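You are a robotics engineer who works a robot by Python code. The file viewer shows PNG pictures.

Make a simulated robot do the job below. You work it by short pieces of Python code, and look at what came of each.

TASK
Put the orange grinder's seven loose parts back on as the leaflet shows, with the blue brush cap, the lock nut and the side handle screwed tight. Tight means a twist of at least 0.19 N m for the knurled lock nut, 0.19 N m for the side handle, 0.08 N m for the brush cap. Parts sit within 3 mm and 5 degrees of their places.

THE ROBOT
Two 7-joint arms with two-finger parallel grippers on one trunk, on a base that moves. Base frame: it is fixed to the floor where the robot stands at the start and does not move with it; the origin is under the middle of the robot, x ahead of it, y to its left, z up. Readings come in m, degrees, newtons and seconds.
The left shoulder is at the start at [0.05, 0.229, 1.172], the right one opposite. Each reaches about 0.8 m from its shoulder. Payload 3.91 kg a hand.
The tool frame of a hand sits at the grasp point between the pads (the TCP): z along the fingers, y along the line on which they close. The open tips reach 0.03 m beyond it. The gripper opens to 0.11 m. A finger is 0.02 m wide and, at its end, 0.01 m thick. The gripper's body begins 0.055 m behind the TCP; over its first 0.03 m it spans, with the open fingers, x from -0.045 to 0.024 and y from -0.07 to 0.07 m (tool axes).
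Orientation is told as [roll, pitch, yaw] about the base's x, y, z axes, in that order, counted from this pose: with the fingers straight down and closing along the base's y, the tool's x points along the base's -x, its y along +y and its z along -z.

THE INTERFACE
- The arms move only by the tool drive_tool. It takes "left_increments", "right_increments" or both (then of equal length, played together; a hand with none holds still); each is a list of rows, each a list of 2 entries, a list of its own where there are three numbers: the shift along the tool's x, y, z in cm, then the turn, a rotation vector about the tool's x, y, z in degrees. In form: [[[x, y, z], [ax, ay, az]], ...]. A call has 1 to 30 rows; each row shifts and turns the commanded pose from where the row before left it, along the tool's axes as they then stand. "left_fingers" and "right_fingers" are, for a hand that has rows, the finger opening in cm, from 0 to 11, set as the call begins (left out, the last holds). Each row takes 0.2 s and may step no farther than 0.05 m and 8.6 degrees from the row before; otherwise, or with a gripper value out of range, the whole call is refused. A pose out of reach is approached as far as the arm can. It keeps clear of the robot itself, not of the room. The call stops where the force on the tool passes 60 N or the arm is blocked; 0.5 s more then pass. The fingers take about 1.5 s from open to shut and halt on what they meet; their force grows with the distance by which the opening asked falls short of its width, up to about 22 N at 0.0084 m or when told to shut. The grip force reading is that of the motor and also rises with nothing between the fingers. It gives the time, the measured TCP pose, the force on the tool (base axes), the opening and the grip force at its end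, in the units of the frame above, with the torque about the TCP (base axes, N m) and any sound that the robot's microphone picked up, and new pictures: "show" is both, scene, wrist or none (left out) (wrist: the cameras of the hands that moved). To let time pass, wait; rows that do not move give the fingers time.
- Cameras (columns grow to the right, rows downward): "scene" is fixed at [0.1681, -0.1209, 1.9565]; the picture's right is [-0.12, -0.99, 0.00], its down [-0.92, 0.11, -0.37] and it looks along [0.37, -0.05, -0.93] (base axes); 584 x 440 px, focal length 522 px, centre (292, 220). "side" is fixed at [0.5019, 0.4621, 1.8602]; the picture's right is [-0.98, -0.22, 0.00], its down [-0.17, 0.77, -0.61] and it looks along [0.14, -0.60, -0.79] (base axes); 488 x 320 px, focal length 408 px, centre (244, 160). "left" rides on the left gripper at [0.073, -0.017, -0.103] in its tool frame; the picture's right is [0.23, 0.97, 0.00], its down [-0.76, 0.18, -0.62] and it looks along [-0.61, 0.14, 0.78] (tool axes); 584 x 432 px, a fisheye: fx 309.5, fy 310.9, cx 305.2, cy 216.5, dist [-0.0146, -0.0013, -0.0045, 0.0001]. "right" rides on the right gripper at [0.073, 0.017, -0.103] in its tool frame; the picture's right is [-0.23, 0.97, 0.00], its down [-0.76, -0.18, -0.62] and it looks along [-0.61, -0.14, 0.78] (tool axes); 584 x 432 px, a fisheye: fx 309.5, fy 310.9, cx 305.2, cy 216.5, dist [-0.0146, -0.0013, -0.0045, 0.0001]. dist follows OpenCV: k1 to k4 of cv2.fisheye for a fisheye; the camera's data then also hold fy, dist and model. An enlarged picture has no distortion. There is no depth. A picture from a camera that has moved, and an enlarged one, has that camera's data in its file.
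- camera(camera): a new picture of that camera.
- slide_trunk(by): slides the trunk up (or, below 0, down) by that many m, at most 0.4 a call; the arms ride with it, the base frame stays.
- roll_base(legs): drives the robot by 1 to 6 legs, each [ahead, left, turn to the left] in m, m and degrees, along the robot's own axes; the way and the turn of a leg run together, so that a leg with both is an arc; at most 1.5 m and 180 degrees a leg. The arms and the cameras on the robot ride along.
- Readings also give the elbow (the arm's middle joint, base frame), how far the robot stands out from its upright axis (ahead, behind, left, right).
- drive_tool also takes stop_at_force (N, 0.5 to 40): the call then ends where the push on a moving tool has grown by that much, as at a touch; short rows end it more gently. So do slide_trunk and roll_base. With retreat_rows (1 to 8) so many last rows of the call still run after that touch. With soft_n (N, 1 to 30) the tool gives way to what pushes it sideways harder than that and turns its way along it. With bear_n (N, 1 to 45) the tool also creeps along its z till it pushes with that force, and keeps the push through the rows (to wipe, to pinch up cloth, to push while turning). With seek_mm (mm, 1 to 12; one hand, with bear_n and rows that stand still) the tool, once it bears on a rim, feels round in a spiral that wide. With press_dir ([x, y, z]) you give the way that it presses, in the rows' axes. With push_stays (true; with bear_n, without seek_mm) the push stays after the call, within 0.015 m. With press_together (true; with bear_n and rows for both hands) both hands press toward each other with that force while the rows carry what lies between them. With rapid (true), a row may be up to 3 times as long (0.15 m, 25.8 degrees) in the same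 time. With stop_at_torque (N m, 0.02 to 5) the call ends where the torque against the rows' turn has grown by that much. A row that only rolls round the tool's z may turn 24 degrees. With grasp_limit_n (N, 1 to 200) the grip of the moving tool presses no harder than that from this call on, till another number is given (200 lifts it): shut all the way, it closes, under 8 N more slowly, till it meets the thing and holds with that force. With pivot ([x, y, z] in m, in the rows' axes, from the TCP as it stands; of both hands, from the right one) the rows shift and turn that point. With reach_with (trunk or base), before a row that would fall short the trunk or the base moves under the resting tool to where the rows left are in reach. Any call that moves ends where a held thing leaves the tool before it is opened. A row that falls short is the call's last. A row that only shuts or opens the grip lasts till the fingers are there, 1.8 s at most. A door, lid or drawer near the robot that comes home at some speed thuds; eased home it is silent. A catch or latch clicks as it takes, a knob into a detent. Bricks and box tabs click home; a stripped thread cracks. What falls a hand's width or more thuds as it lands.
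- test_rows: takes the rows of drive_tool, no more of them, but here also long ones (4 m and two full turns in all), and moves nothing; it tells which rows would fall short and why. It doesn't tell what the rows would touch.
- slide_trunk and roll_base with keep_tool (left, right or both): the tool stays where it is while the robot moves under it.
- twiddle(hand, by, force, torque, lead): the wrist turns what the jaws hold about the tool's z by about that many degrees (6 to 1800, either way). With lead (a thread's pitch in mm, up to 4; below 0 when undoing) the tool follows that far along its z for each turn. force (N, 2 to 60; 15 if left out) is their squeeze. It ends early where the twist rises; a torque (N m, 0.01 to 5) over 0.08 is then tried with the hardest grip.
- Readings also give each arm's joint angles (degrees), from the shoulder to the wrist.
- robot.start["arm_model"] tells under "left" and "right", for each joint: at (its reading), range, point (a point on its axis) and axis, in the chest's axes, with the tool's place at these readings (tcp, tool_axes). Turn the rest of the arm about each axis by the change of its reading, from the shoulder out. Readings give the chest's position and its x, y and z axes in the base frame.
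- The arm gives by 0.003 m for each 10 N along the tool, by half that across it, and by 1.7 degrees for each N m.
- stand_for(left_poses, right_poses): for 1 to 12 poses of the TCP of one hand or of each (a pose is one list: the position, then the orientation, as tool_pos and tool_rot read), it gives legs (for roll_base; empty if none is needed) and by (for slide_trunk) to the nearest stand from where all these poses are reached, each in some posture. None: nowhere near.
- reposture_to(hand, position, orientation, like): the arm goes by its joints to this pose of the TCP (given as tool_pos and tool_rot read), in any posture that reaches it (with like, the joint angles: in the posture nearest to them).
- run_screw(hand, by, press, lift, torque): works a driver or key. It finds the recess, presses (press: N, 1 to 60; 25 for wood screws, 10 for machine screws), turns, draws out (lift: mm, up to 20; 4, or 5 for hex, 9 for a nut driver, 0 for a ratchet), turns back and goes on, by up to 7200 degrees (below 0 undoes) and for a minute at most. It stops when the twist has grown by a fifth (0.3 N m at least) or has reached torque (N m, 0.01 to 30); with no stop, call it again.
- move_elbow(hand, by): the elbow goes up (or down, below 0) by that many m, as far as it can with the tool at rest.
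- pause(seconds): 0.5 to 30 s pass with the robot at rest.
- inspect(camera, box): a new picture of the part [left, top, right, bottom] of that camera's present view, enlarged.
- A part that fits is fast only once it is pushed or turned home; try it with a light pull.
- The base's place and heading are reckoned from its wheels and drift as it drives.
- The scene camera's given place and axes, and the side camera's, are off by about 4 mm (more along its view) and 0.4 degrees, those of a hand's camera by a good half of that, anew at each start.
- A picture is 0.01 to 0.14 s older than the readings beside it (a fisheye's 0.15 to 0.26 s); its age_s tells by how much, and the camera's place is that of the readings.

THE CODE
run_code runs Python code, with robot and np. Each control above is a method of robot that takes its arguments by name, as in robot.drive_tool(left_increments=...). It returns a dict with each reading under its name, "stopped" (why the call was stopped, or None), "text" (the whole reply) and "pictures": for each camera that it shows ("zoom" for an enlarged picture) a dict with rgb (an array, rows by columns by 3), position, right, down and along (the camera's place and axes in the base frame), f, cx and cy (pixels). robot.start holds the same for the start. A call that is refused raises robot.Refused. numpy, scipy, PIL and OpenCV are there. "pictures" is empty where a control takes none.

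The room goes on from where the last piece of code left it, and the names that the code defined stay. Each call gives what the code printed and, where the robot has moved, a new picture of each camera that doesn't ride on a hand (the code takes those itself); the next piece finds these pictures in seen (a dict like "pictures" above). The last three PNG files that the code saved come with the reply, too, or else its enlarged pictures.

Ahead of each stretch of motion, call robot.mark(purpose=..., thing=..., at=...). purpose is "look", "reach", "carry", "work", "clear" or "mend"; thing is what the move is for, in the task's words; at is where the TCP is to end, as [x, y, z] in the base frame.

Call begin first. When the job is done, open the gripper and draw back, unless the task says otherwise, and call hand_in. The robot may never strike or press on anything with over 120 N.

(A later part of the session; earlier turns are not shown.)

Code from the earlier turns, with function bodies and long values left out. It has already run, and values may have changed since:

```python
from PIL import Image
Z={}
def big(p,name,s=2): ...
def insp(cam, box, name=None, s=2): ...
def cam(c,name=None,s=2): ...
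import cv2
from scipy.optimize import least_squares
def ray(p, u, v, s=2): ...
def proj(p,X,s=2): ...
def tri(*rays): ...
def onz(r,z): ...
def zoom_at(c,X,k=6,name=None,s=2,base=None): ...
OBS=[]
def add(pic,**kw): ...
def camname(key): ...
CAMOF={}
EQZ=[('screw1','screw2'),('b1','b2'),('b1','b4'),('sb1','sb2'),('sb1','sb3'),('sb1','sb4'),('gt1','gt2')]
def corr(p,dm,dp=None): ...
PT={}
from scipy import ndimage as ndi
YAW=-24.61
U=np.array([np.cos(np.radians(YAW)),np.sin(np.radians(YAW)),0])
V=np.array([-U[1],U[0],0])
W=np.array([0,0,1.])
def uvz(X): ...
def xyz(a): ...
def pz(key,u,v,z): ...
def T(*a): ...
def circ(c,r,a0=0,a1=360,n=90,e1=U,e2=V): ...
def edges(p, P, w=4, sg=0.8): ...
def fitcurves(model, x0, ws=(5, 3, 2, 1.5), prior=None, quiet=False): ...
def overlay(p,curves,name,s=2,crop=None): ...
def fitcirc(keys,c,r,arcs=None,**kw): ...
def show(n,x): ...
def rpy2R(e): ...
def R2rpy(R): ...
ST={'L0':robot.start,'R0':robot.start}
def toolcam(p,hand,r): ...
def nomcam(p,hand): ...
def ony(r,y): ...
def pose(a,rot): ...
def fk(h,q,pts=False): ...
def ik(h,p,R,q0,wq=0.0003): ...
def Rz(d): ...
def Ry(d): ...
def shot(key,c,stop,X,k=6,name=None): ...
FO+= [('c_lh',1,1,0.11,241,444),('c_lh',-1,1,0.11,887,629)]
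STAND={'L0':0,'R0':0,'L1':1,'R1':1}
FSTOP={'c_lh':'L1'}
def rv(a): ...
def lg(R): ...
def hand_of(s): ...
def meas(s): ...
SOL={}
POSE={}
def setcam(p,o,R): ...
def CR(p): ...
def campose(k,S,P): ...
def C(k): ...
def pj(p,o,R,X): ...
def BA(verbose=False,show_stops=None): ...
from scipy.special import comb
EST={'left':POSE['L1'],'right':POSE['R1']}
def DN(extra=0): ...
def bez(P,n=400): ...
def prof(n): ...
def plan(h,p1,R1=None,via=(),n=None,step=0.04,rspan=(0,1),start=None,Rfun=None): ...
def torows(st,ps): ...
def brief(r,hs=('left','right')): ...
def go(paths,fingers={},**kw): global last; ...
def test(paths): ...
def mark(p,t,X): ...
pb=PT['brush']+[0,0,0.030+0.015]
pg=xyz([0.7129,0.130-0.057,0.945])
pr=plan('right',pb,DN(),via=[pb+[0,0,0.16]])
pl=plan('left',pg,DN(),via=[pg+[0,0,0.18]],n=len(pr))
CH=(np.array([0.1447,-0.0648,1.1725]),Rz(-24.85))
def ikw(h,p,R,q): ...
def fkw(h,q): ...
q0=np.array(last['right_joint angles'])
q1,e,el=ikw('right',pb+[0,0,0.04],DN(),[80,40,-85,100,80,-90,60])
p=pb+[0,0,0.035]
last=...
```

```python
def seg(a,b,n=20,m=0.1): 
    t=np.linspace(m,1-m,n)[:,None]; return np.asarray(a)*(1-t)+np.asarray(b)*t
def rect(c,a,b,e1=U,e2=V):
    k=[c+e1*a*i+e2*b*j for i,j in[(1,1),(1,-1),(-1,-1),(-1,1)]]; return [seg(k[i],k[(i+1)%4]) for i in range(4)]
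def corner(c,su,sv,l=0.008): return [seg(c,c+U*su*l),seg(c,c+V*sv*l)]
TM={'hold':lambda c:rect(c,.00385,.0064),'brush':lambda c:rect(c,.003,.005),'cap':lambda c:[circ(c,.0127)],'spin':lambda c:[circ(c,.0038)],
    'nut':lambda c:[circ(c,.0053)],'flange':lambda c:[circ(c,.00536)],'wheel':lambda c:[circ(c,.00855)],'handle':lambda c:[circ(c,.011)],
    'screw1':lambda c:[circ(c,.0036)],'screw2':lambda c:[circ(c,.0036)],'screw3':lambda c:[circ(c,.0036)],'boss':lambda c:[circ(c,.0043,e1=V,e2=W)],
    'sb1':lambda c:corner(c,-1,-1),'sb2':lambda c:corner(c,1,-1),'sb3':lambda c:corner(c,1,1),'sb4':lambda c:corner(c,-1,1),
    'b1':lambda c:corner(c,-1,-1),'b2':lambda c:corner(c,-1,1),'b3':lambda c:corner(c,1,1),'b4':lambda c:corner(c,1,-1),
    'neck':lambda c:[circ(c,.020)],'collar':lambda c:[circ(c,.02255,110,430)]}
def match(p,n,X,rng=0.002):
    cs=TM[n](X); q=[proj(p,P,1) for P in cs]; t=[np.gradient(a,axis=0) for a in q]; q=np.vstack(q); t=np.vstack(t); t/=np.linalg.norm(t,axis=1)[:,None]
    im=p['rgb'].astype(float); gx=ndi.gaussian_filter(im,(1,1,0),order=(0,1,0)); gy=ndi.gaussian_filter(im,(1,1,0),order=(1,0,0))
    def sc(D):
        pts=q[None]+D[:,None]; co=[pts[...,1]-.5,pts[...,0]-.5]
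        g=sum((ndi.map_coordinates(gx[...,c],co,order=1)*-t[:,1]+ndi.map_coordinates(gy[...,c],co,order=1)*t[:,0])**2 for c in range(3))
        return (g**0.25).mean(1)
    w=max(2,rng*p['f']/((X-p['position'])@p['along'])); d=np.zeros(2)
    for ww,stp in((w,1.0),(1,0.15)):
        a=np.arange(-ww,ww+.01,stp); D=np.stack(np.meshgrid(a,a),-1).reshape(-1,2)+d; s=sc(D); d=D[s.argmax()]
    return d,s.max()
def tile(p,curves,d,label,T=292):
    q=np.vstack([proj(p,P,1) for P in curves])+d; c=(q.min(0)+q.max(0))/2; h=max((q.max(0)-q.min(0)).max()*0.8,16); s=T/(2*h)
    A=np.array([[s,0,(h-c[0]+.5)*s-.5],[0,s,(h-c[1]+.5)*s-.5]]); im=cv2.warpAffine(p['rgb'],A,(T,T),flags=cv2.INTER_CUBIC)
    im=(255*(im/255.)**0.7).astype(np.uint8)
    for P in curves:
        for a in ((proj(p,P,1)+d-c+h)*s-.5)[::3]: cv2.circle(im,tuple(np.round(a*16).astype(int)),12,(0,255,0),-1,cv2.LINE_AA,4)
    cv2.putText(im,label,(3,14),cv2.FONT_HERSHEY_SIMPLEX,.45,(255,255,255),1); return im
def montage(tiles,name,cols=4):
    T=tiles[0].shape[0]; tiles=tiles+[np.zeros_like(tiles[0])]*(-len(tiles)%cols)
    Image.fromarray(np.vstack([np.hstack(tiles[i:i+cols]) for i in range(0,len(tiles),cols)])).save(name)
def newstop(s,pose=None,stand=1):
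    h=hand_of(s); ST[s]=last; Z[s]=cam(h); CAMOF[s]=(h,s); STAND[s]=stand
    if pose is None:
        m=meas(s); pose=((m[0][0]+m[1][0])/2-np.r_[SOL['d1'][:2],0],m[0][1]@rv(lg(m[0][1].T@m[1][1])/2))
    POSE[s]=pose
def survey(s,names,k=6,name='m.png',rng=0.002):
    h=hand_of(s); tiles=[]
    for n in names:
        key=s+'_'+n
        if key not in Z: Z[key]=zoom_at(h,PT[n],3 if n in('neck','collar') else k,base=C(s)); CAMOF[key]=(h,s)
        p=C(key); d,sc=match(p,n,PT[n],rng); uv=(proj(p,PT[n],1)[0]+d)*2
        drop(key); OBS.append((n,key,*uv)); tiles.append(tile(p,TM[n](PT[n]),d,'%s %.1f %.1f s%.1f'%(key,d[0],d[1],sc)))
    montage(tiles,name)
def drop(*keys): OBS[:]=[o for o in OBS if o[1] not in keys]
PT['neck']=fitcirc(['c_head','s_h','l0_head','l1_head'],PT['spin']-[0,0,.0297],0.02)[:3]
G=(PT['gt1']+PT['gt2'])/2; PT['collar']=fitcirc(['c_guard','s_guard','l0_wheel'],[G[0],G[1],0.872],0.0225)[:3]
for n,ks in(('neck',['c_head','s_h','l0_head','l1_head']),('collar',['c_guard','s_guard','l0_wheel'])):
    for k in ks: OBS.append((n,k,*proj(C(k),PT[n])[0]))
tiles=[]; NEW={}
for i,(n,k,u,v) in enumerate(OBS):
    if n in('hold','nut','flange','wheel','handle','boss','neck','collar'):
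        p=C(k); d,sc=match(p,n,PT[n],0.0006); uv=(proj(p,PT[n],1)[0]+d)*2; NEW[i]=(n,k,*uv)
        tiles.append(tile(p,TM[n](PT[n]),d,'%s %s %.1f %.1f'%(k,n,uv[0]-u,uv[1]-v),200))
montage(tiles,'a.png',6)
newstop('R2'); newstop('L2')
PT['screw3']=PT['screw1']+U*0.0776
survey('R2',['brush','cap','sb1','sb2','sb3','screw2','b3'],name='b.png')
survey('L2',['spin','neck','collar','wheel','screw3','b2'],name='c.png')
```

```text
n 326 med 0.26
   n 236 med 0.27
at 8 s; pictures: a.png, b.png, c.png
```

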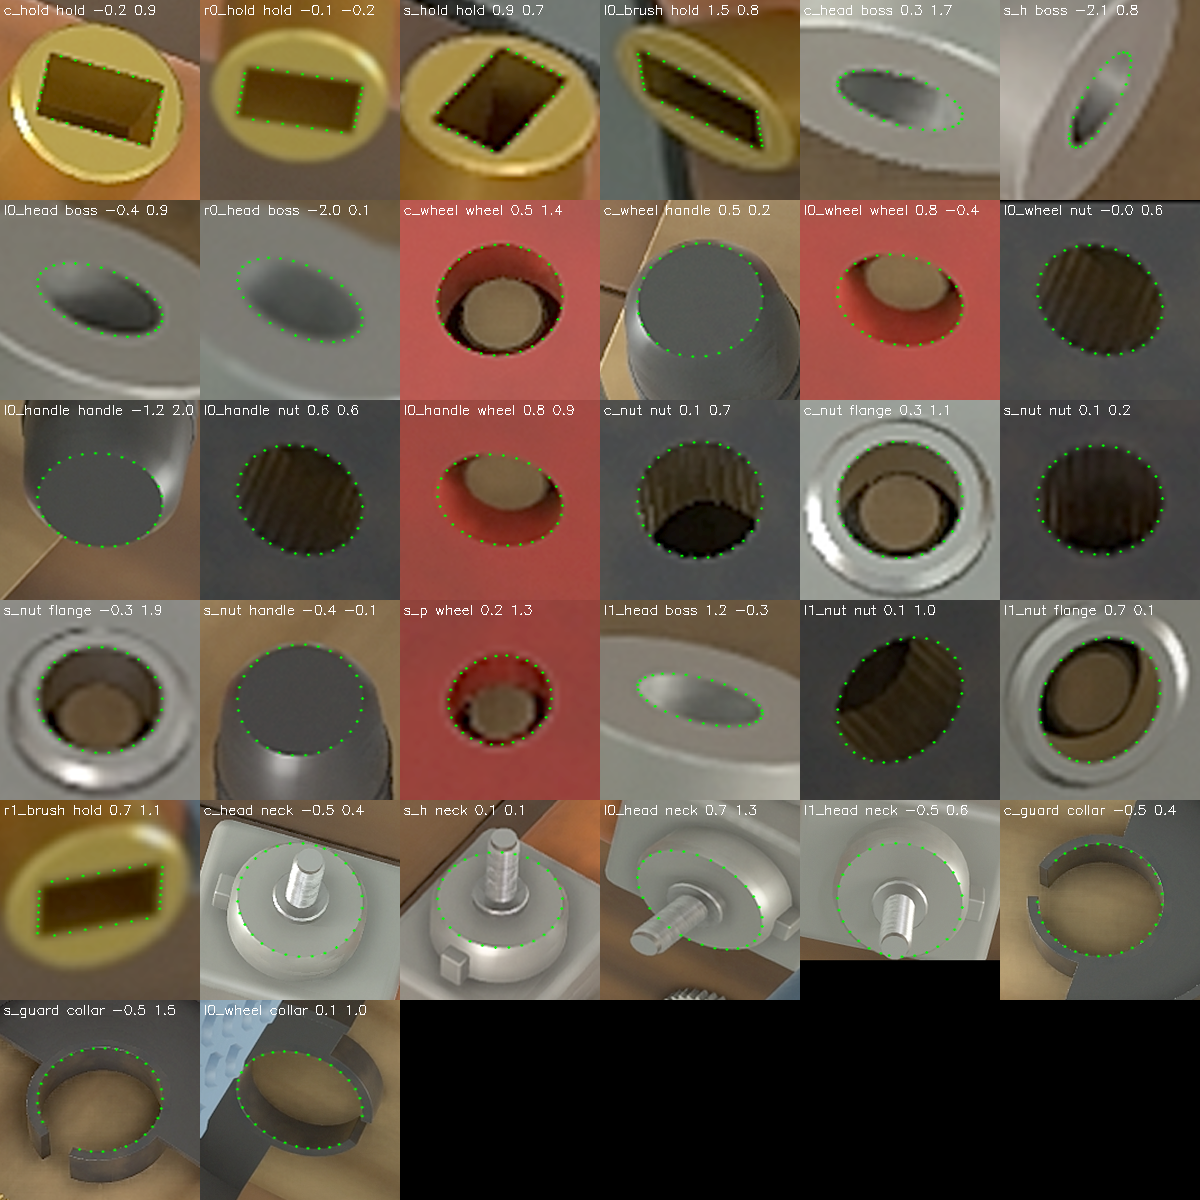

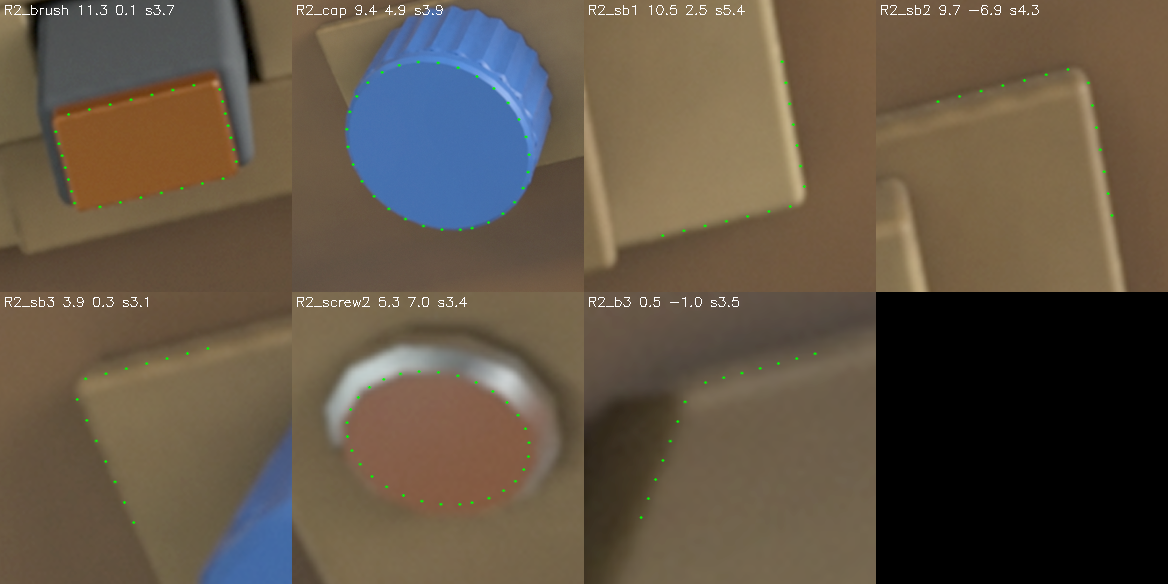

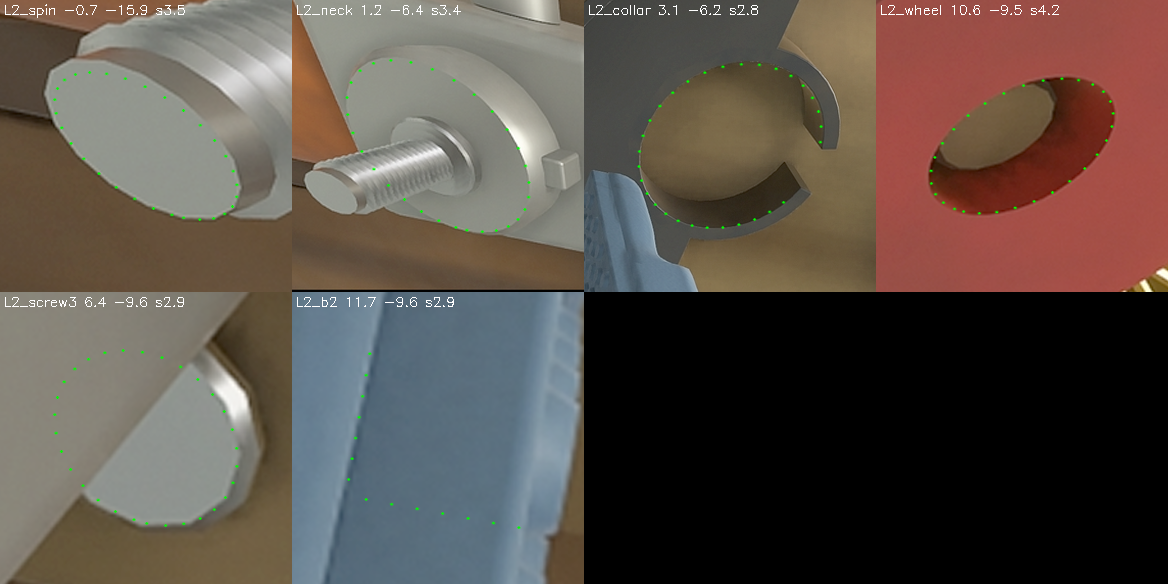

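```python
for i,o in enumerate(OBS):
    if i in NEW: OBS[i]=NEW[i]
    elif o[1][0] not in 'LR': OBS[i]=(o[0],o[1],o[2]+0.3,o[3]+0.7)
TM.update({'spin':lambda c:[circ(c,.004)],'brush':lambda c:rect(c,.0031,.0051),'cap':lambda c:[circ(c,.0128)]})
for n in('screw1','screw2','screw3'): TM[n]=lambda c:[circ(c,.0038)]
drop('R2_sb2','L2_b2'); EQZ.append(('screw1','screw3'))
survey('R2',['brush','cap','screw2']); survey('L2',['spin','screw3'])
BA()
def fing(s,w,pose=None):
    t,R=pose or POSE[s]; hw=0.01+SOL['fing'][0]; y=w/2+0.0008+SOL['fing'][1]
    return [np.array([[hw,sy*y,0.0],[hw,sy*y,0.03],[-hw,sy*y,0.03],[-hw,sy*y,0]])@R.T+t for sy in(1,-1)]
tip=lambda s:POSE[s][0]+POSE[s][1][:,2]*0.03
shot('s_R2','side',None,tip('R2')); overlay(C('s_R2'),fing('R2',0.11),'a.png',3)
shot('c_L2','scene',None,tip('L2')); overlay(C('c_L2'),fing('L2',0.0293),'b.png',4,[700,400,1600,1200])
shot('L2_f','left','L2',tip('L2'),4); overlay(C('L2_f'),fing('L2',0.0293),'c.png')
```

```text
scene [-0.59  3.67 -2.87] [ 0.06 -0.07 -0.03] sd [1.46 1.55 1.43]
side [0.91 1.15 0.24] [-0.04 -0.05  0.11] sd [1.77 1.72 1.84]
left [-0.44 -0.17 -0.18] [ 0.16 -0.07  0.05] sd [0.25 0.26 0.64]
right [-1.51 -1.52  0.23] [0.02 0.16 0.2 ] sd [0.28 0.29 0.63]
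fing [-0.2     0.1644] drift [array([-1.2924,  0.1368,  0.5345])]
L1 [ 575.74  -20.96 1191.36] [ -0.06   0.09 -24.84] vs reading [1.8 0.4 2.1]
R1 [ 429.77 -396.58 1209.55] [  0.07   0.02 -24.84] vs reading [0.3 1.4 0.3]
R2 [ 558.85 -145.87  956.35] [ -0.17  -0.19 -24.92] vs reading [ 0.8 -1.  -0.8]
L2 [714.48  71.82 944.42] [  0.18  -0.18 -24.58] vs reading [ 2.7 -0.   0.8]
res R2_b3 b3 [3.7 1.3]
res R2_screw2 screw2 [ 0.2 -2.6]
res s_h screw3 [ 3.8 -2.1]
cost 154.5 yaw -24.58163429333338 t 2.5
at 8 s; pictures: a.png, b.png, c.png
```

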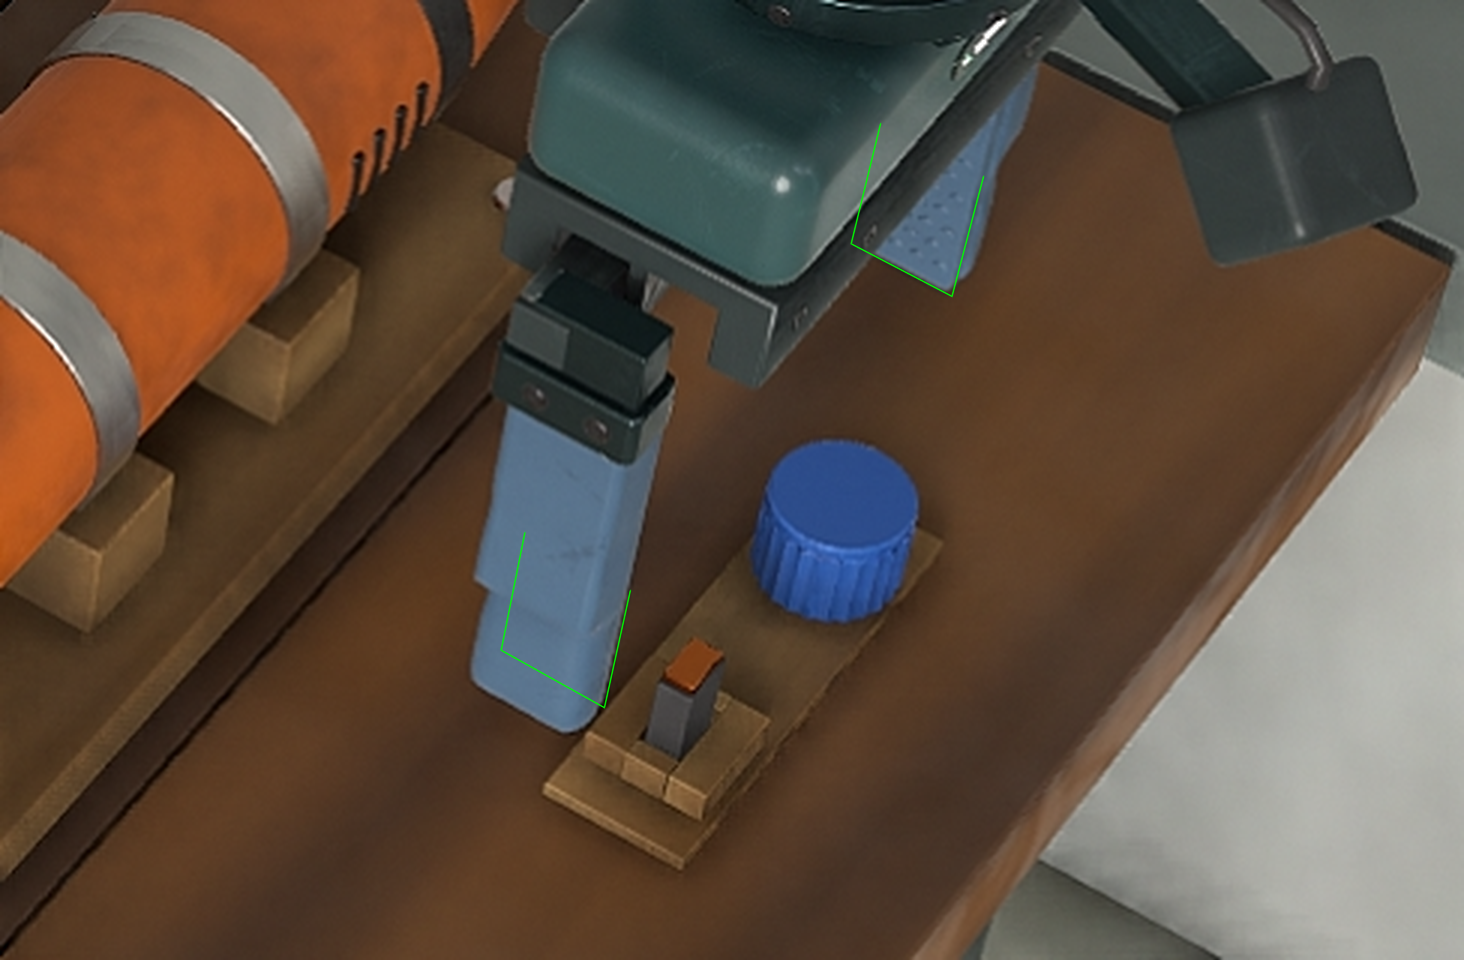

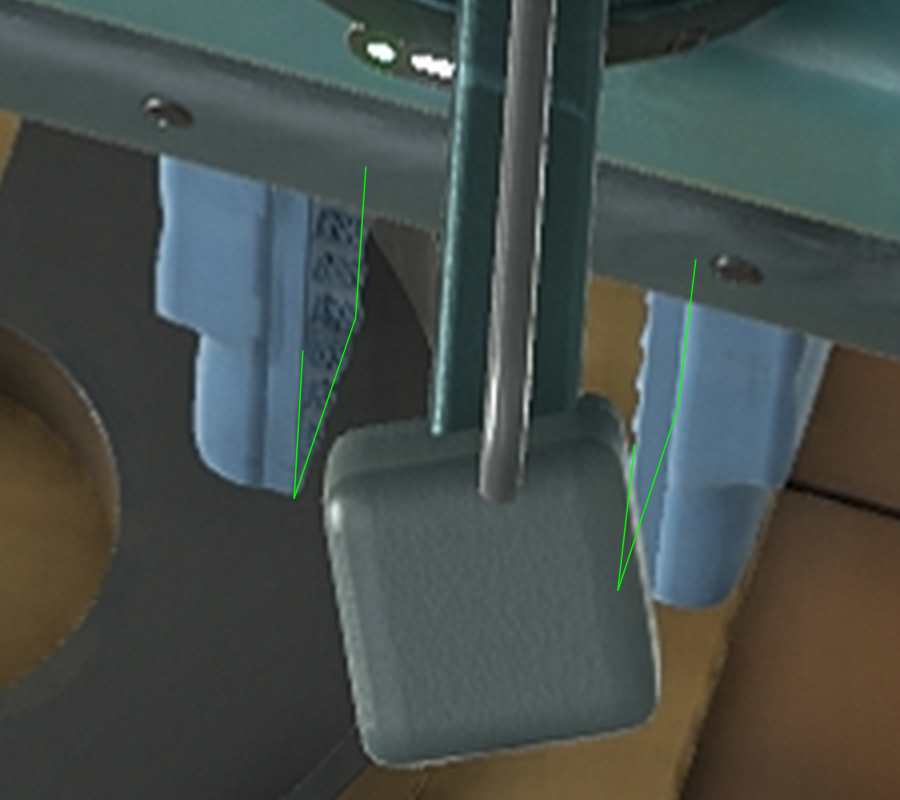

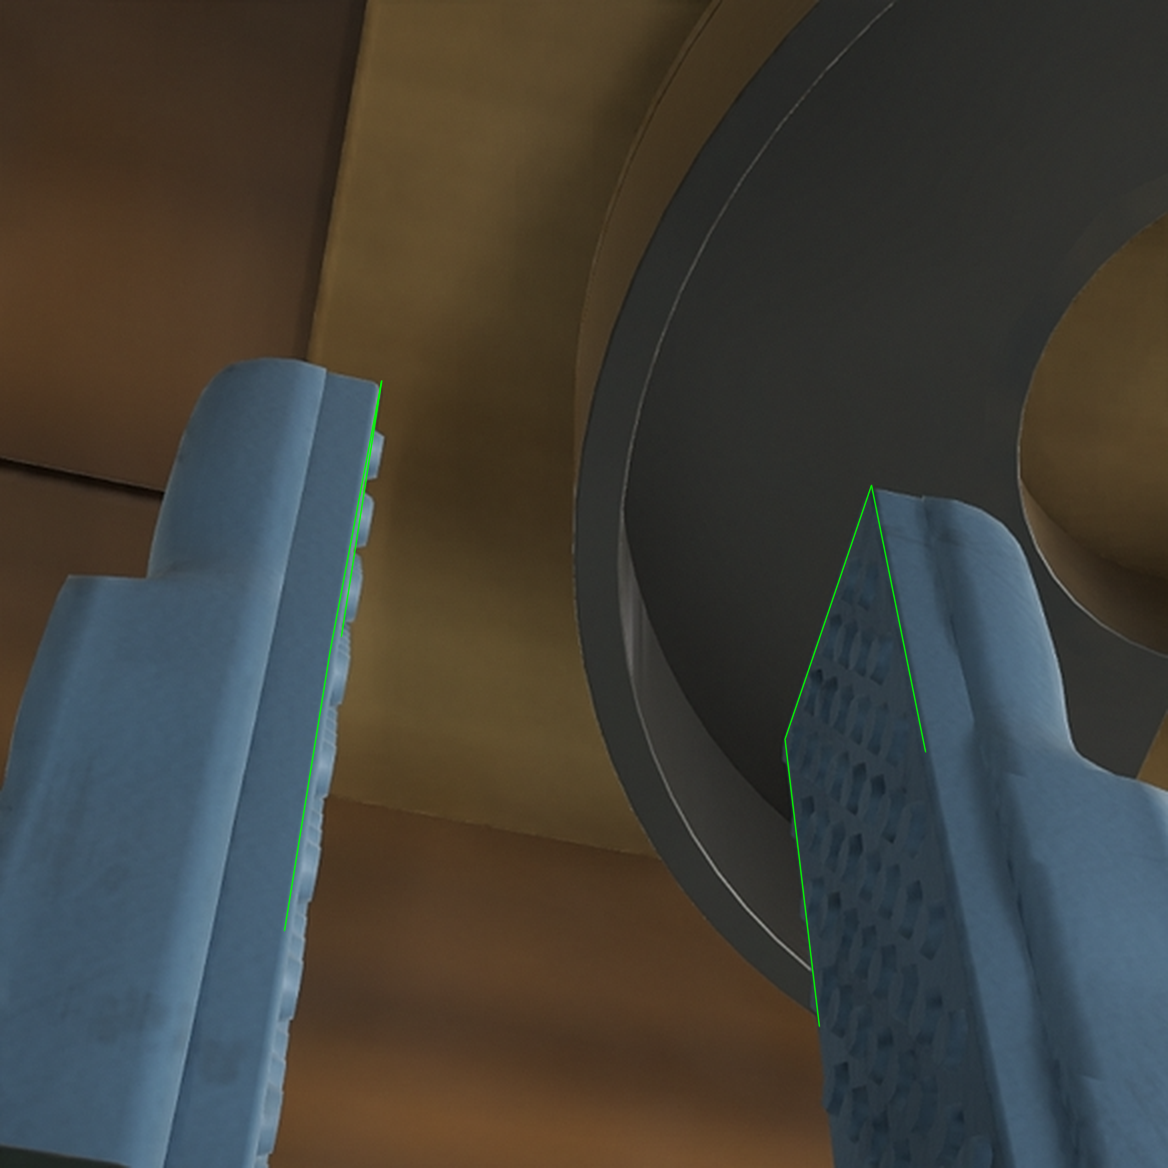

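```python
drop('R2_b3'); FO+=[('s_R2',-1,1,0.11,952*2/3,295*2/3),('L2_f',1,1,0.0293,872,487),('L2_f',-1,1,0.0293,380,383)]; FSTOP['s_R2']='R2'
BA(); EST['right']=POSE['R2']; EST['left']=POSE['L2']
print({n:(uvz(PT[n])*1000).round(2) for n in('brush','hold','cap')})
p=PT['brush']+[0,0,0.030-0.009]
mark('reach','carbon brush',p)
go({'right':plan('right',p,DN(),n=9)},{'right':2.4})
newstop('R3',EST['right'])
shot('R3_f','right','R3',PT['brush'],4); overlay(C('R3_f'),fing('R3',last['right_gripper_width'])+TM['brush'](PT['brush']),'a.png')
```

```text
scene [-0.72  4.33 -1.35] [-0.04 -0.12  0.05] sd [1.44 1.5  1.22]
side [1.71 1.94 1.53] [-0.09  0.03  0.11] sd [1.71 1.65 1.68]
left [-0.4   0.08 -0.06] [ 0.28 -0.08  0.1 ] sd [0.23 0.25 0.42]
right [-2.12 -0.83  0.42] [0.29 0.35 0.28] sd [0.29 0.29 0.39]
fing [-0.2185  0.1453] drift [array([ 0.6176, -1.2139,  1.2572])]
L1 [ 573.37  -20.68 1190.71] [ -0.03   0.1  -24.87] vs reading [-0.5  0.7  1.4]
R1 [ 427.77 -396.51 1208.94] [  0.02   0.02 -24.91] vs reading [-1.7  1.5 -0.4]
R2 [ 556.18 -145.6   955.97] [ -0.15  -0.12 -25.  ] vs reading [-1.8 -0.7 -1.1]
L2 [711.48  71.62 944.  ] [  0.14  -0.15 -24.59] vs reading [-0.3 -0.2  0.4]
cost 73.9 yaw -24.68171875325301 t 1.8
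{'brush': array([ 554.16, -144.31,  877.07]), 'hold': array([ 678.88, -238.41,  940.73]), 'cap': array([ 554.13, -196.45,  872.72])}
t 9.8 stopped: None
right uvz [ 554.9 -145.3  899.6] rot [0.2, 0.2, -24.4] F [ 0.2 -0.9  0.1] M [ 0.    0.   -0.04] w 0.0236 gf 0.1 q [74.6, 42.1, -87.7, 113.8, 76.6, -87.1, 71.3] el [ 0.44 -0.42  1.11]
  | right joints allow a turn about the tool's z of: [100.0, -240.0]
  | chest position: [0.1448, -0.065, 1.172]
at 10 s; pictures: scene, side, a.png
```

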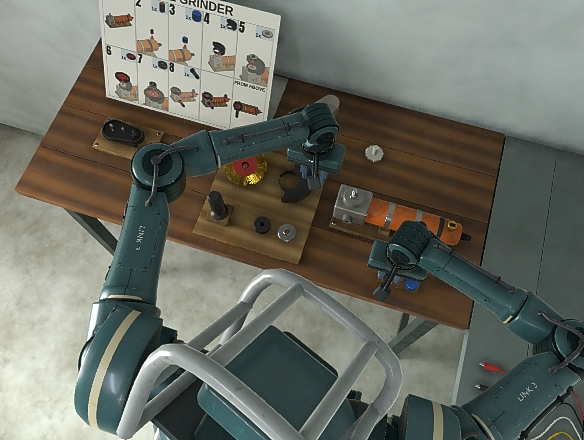

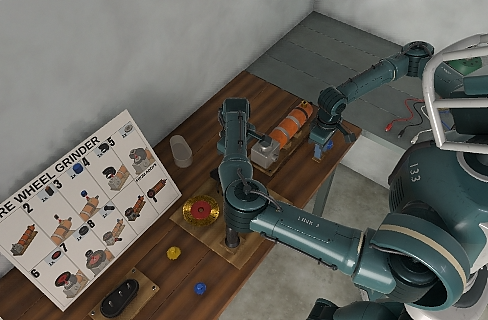

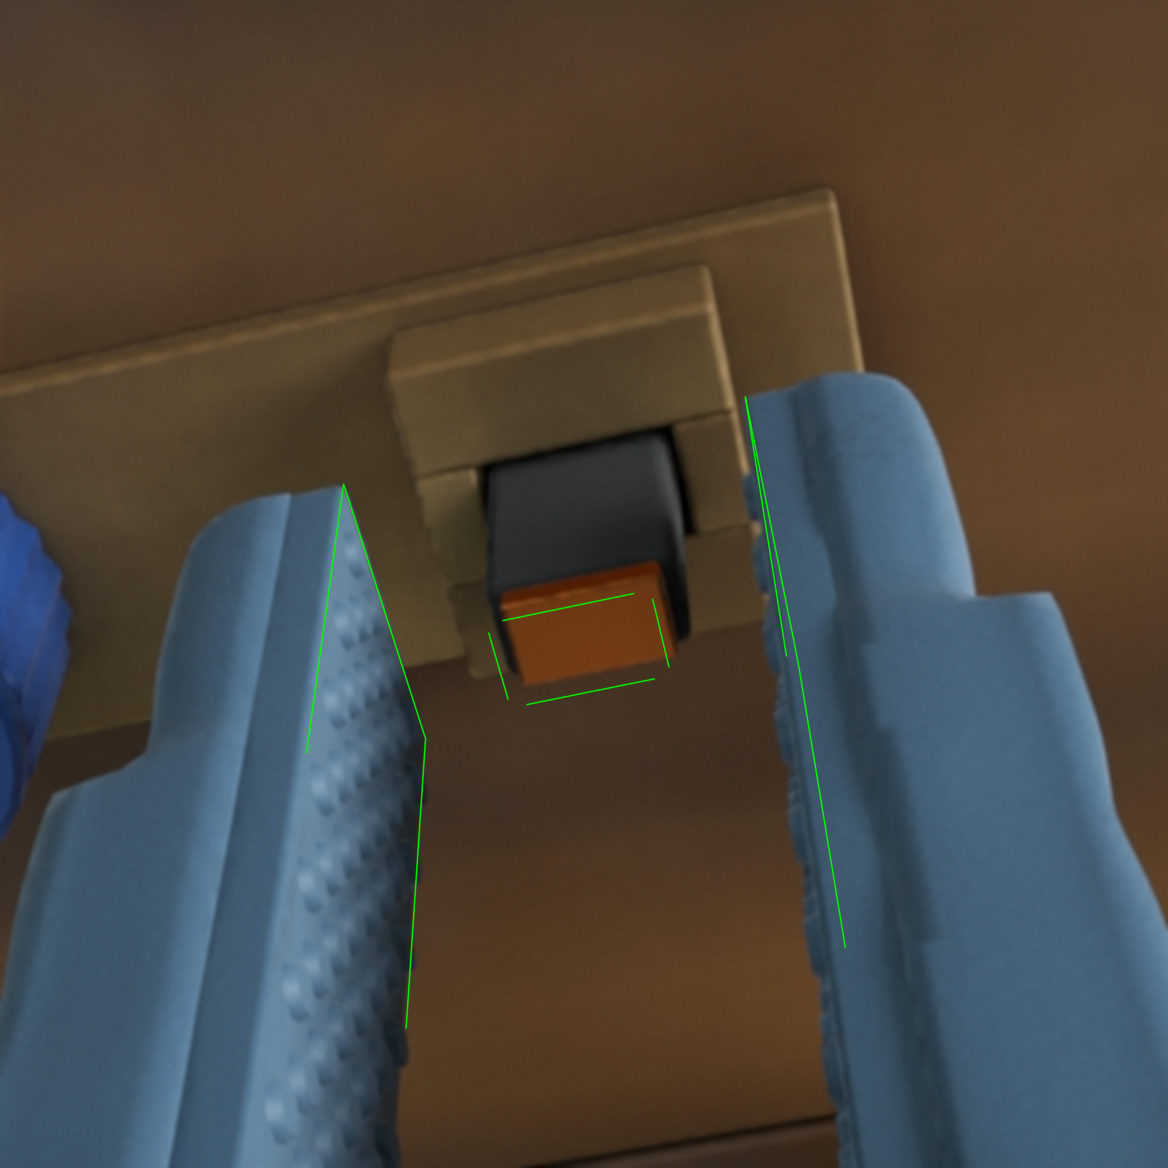

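```python
FO+=[('R3_f',1,1,0.0236,745,397),('R3_f',-1,1,0.0236,344,485),('R3_f',-1,-1,0.0236,426,739)]
POSE['R3']=(POSE['R3'][0]+xyz([0.0008,-0.0007,0.001]),rpy2R(last['right_tool_rot']))
survey('R3',['brush','cap','sb3','screw2','screw1','flange'],name='b.png')
_ls=least_squares
import scipy.optimize as so
def least_squares(f,x0,**k):
    if k.get('max_nfev')==15:
        k.update(max_nfev=40,ftol=1e-7); s=so.least_squares(lambda d:f(x0+d-1),np.ones(len(x0)),**k); s.x=x0+s.x-1; print('nfev',s.nfev,s.status); return s
    return so.least_squares(f,x0,**k)
BA()
print({n:(uvz(PT[n])*1000).round(2) for n in('brush','hold','cap')})
big(Z['R3'],'a.png')
```

```text
nfev 20 2
scene [-0.7   4.95 -1.6 ] [-0.01 -0.12  0.06] sd [1.43 1.5  1.14]
side [1.85 2.56 1.03] [-0.07  0.02  0.14] sd [1.68 1.65 1.62]
left [-0.43  0.03 -0.01] [ 0.26 -0.07  0.09] sd [0.23 0.24 0.32]
right [-2.08 -0.39  0.49] [0.46 0.32 0.34] sd [0.23 0.28 0.32]
fing [-0.2281  0.1357] drift [array([ 0.3527, -1.3003,  1.8668])]
R1 [ 427.94 -396.73 1209.03] [ -0.    -0.01 -24.94] vs reading [-1.5  1.3 -0.3]
R2 [ 556.22 -145.65  955.64] [ -0.17  -0.2  -25.06] vs reading [-1.8 -0.8 -1.5]
L2 [711.48  71.56 943.68] [  0.14  -0.15 -24.62] vs reading [-0.3 -0.3  0.1]
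R3 [ 554.73 -145.11  899.43] [  0.37   0.39 -24.56] vs reading [-0.2  0.2 -0.2]
res R2_cap cap [ 0.4 -2.5]
res R3_cap cap [-6.9  1.4]
res R3_flange flange [-0.   5.4]
res R3_screw2 screw2 [10.5 -2.7]
res l0_brush cap [2.6 1.6]
cost 149.3 yaw -24.71833962047255 t 4.7
{'brush': array([ 554.15, -144.45,  876.84]), 'hold': array([ 678.93, -238.75,  940.1 ]), 'cap': array([ 554.17, -196.54,  871.74])}
at 10 s; pictures: b.png, a.png
```

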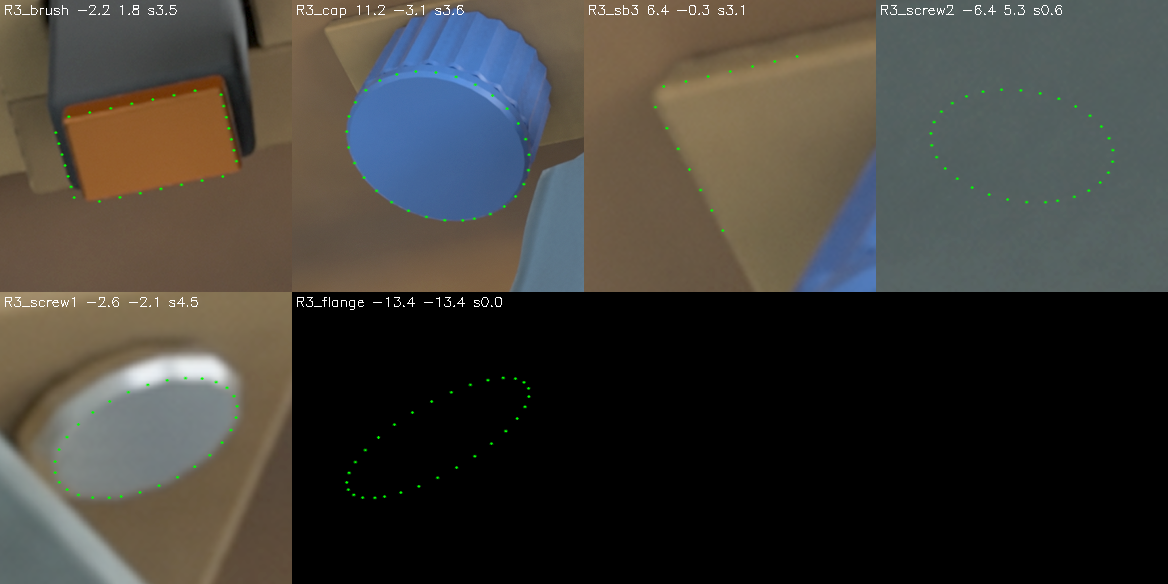

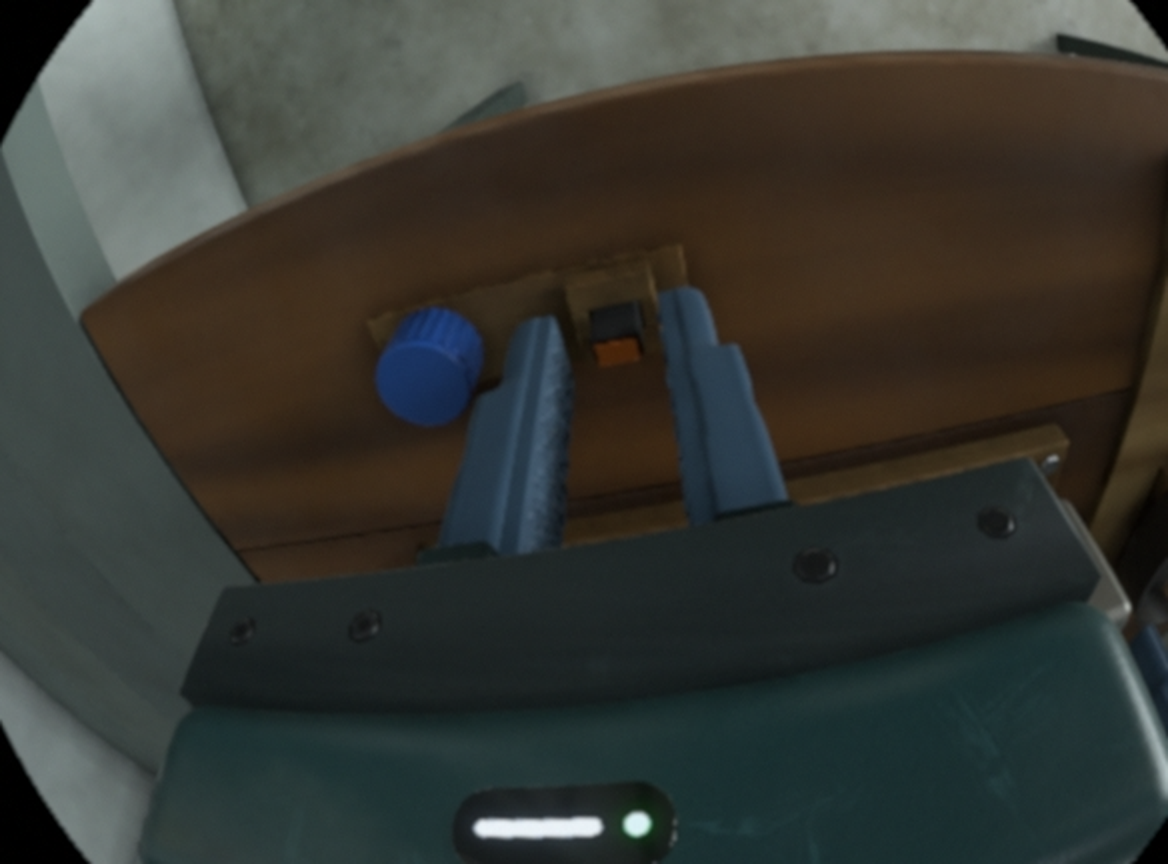

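```python
drop('R3_flange','R3_screw2')
TM.update({'brush':lambda c:rect(c,.0028,.0048),'cap':lambda c:[circ(c,.0125)]})
def survey(s,names,k=6,name='m.png',rng=0.002,tiles=None):
    h=hand_of(s); tiles=[] if tiles is None else tiles
    for n in names:
        key=s+'_'+n
        if key not in Z: Z[key]=zoom_at(h,PT[n],3 if n in('neck','collar') else k,base=C(s)); CAMOF[key]=(h,s)
        p=C(key); d,sc=match(p,n,PT[n],rng); uv=(proj(p,PT[n],1)[0]+d)*2
        drop(key)
        if sc>1.5: OBS.append((n,key,*uv))
        tiles.append(tile(p,TM[n](PT[n]),d,'%s %.1f %.1f s%.1f'%(key,d[0],d[1],sc)))
    montage(tiles,name); return tiles
t=survey('R2',['brush','cap']); survey('R3',['brush','cap'],tiles=t)
BA()
print({n:(uvz(PT[n])*1000).round(2) for n in('brush','hold','cap','spin','neck','sb1','sb2','sb3','sb4')})
```

```text
nfev 11 2
scene [-0.46  4.36 -1.67] [-0.03 -0.13  0.05] sd [1.42 1.48 1.15]
side [1.68 1.81 1.  ] [-0.1   0.02  0.12] sd [1.69 1.64 1.62]
left [-0.44  0.06 -0.  ] [ 0.27 -0.07  0.1 ] sd [0.23 0.24 0.32]
right [-2.07 -0.82  0.41] [0.3  0.33 0.28] sd [0.23 0.27 0.32]
fing [-0.2215  0.136 ] drift [array([ 0.4831, -1.1391,  1.2385])]
R1 [ 427.86 -396.6  1208.9 ] [  0.02   0.02 -24.91] vs reading [-1.6  1.4 -0.4]
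R2 [ 556.33 -145.54  955.77] [ -0.14  -0.1  -25.02] vs reading [-1.7 -0.7 -1.3]
L2 [711.65  71.7  943.76] [  0.14  -0.15 -24.59] vs reading [-0.1 -0.1  0.2]
R3 [ 554.46 -145.27  899.46] [  0.24   0.17 -24.46] vs reading [-0.5  0.  -0.1]
cost 83.7 yaw -24.677037590448904 t 2.8
{'brush': array([ 554.29, -144.43,  876.69]), 'hold': array([ 679.14, -238.54,  940.26]), 'cap': array([ 554.36, -196.47,  872.16]), 'spin': array([679.41, -24.7 , 973.26]), 'neck': array([679.58, -24.63, 943.31]), 'sb1': array([ 568.26, -124.31,  852.58]), 'sb2': array([ 540.67, -124.4 ,  852.58]), 'sb3': array([ 540.49, -214.12,  852.43]), 'sb4': array([ 568.39, -214.26,  852.54])}
at 10 s; pictures: m.png
```

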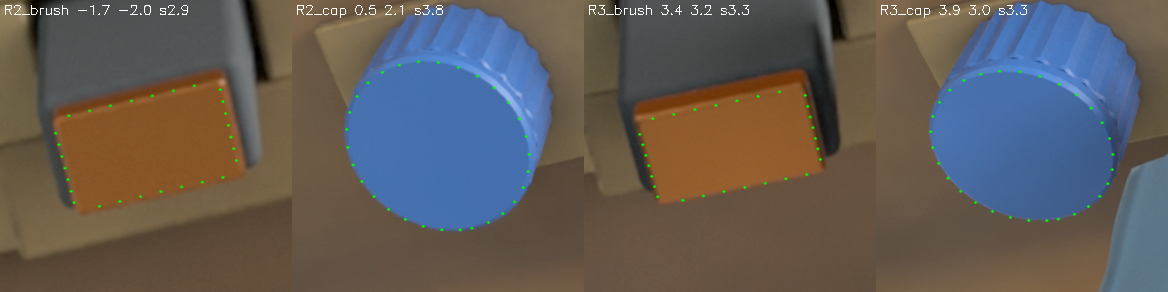

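```python
YAW=-24.68
U[:]=[np.cos(np.radians(YAW)),np.sin(np.radians(YAW)),0]; V[:]=[-U[1],U[0],0]; TB=np.array([U,V,W])
EST['right']=POSE['R3']; EST['left']=POSE['L2']
p=PT['brush']+[0,0,0.030-0.009]
mark('reach','carbon brush',p)
ps=plan('right',p,DN(),n=1)
go({'right':ps+[ps[-1]]*4},{'right':0},grasp_limit_n=16)
newstop('R4',EST['right'])
shot('R4_f','right','R4',PT['brush'],5); overlay(C('R4_f'),fing('R4',last['right_gripper_width'])+TM['brush'](PT['brush']),'a.png')
survey('R4',['cap','sb3','screw1'],name='b.png');
```

```text
t 10.9 stopped: None
right uvz [ 554.5 -143.7  898. ] rot [-0.2, 0.0, -24.5] F [-0.9 -0.1  0.3] M [-0.04  0.01  0.05] w 0.0111 gf 14.0 q [74.6, 41.8, -88.0, 113.7, 76.1, -87.3, 71.7] el [ 0.44 -0.42  1.11]
  | right joints allow a turn about the tool's z of: [100.0, -240.0]
  | chest position: [0.1448, -0.065, 1.1719]
at 11 s; pictures: scene, side, a.png, b.png
```

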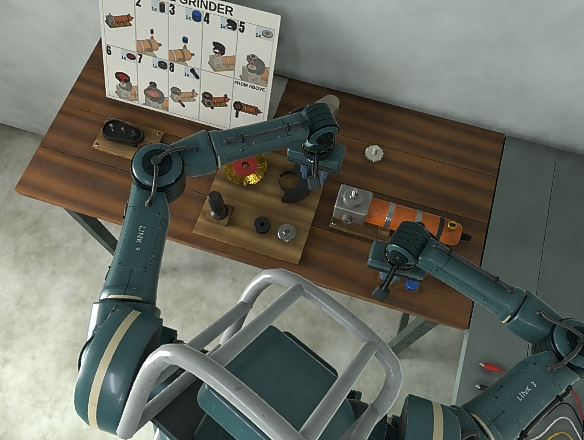

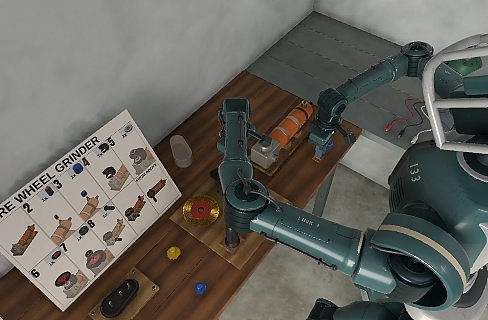

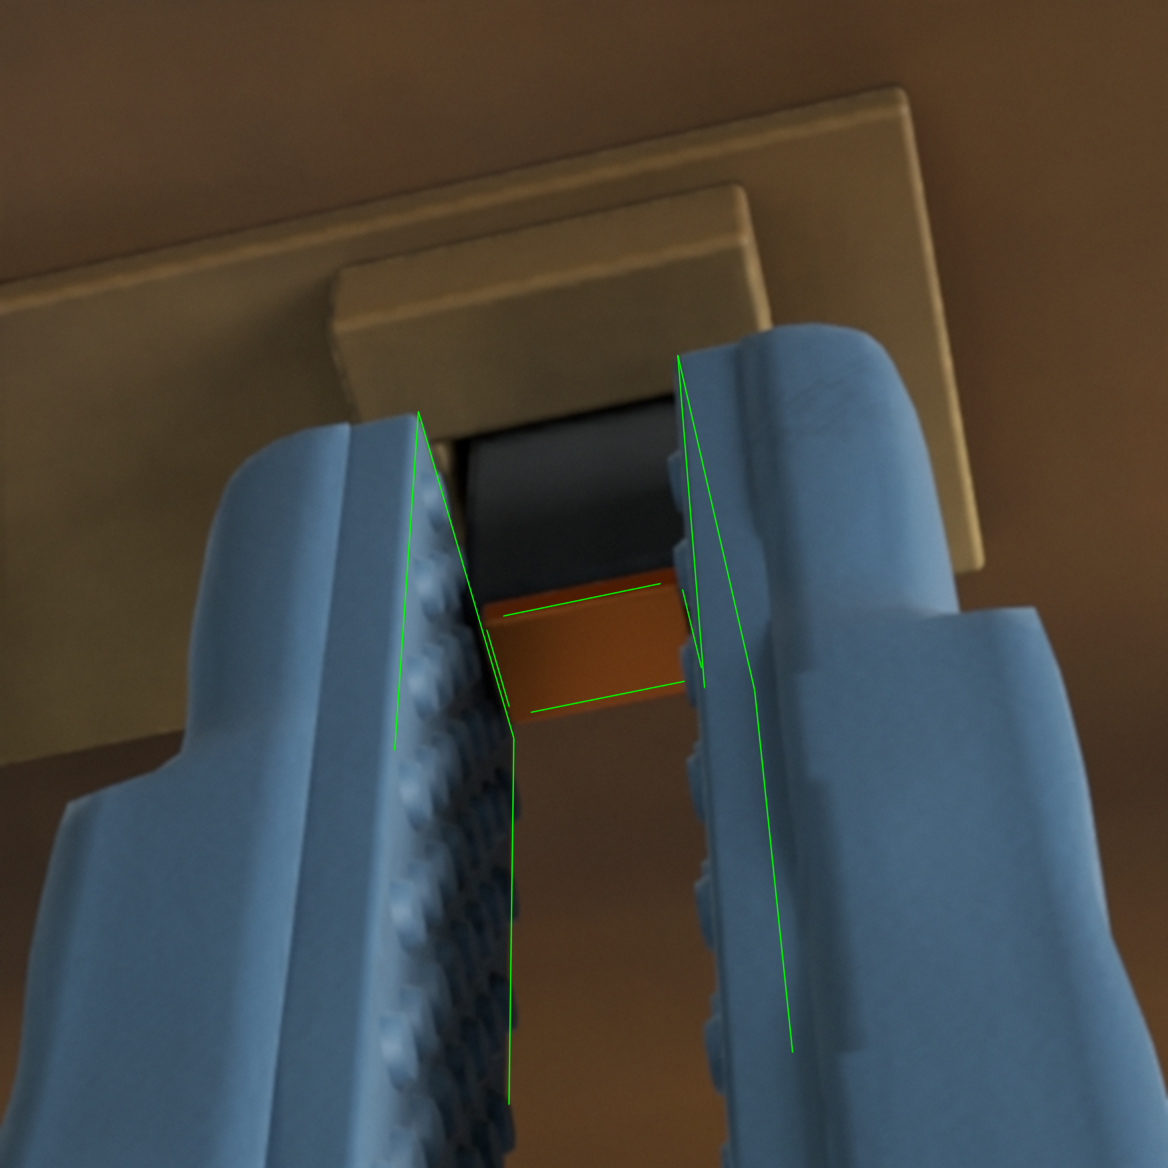

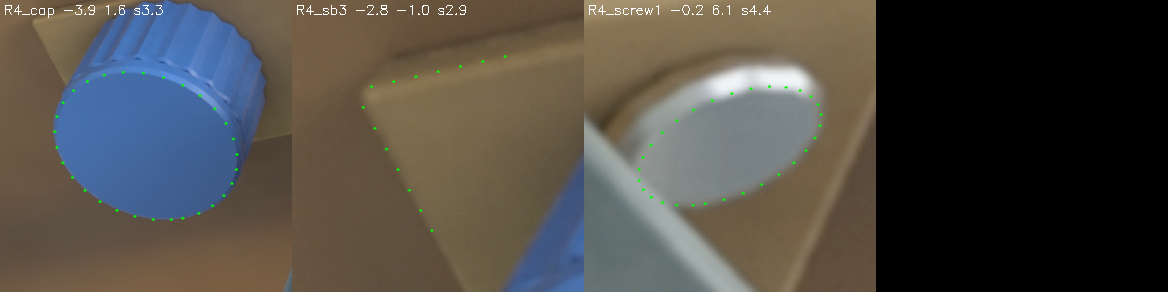

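```python
def carry(h,p1,R1,up,hi0,hi1,step=0.035,**k):
    p0,Ra=EST[h]; a=[(p0+[0,0,up*f],Ra) for f in(0.12,0.45,1)]; s=a[-1][0]
    return a+plan(h,p1,R1,via=[s+[0,0,hi0*.5],s+[0,0,hi0],p1+[0,0,hi1],p1+[0,0,hi1*.5]],start=a[-1],step=step,**k)
BA(); EST['right']=POSE['R4']
p=PT['hold']+[0,0,0.0451+0.003]
mark('carry','carbon brush',p)
ps=carry('right',p,DN(),0.014,0.13,0.06); ps+=[ps[-1]]
print([(uvz(q[0])*1000).round(0).tolist() for q in ps])
go({'right':ps})
newstop('R5',EST['right'])
shot('R5_f','right','R5',PT['hold'],6); overlay(C('R5_f'),TM['hold'](PT['hold']),'a.png')
shot('s_R5','side',None,PT['hold']); big(Z['s_R5'],'b.png',3)
big(Z['R5'],'c.png')
```

```text
nfev 8 4
scene [-0.49  4.2  -1.6 ] [-0.04 -0.13  0.05] sd [1.42 1.46 1.13]
side [1.6  1.83 1.15] [-0.1   0.03  0.11] sd [1.68 1.64 1.59]
left [-0.42  0.09 -0.02] [ 0.28 -0.08  0.1 ] sd [0.23 0.24 0.32]
right [-2.06 -0.8   0.42] [0.31 0.33 0.27] sd [0.23 0.27 0.32]
fing [-0.2215  0.1367] drift [array([ 0.4798, -1.0815,  0.9982])]
R2 [ 556.45 -144.89  955.88] [ -0.14  -0.09 -25.02] vs reading [-1.8 -0.7 -1.2]
L2 [711.49  72.53 943.79] [  0.14  -0.15 -24.58] vs reading [-0.2 -0.2  0.2]
R3 [ 554.57 -144.63  899.58] [  0.24   0.17 -24.46] vs reading [-0.5  0.  -0. ]
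R4 [ 554.36 -143.36  897.42] [ -0.22   0.05 -24.51] vs reading [-0.1  0.4 -0.6]
cost 85.8 yaw -24.678726772982387 t 1.9
[[554.0, -143.0, 899.0], [554.0, -143.0, 904.0], [554.0, -143.0, 911.0], [554.0, -143.0, 918.0], [555.0, -144.0, 934.0], [558.0, -146.0, 960.0], [569.0, -154.0, 988.0], [587.0, -168.0, 1009.0], [609.0, -185.0, 1022.0], [634.0, -203.0, 1027.0], [658.0, -222.0, 1025.0], [676.0, -235.0, 1010.0], [679.0, -238.0, 995.0], [679.0, -238.0, 988.0], [679.0, -238.0, 988.0]]
t 14.2 stopped: None
right uvz [ 680.3 -236.8  988.6] rot [0.1, -0.2, -24.5] F [-0.6 -0.5 -0.1] M [ 0.01  0.   -0.01] w 0.0111 gf 14.7 q [85.2, 42.9, -81.9, 86.4, 86.1, -94.4, 42.7] el [ 0.45 -0.42  1.16]
  | right joints allow a turn about the tool's z of: [130.0, -210.0]
  | chest position: [0.1448, -0.0651, 1.1718]
at 14 s; pictures: scene, side, a.png, b.png, c.png
```

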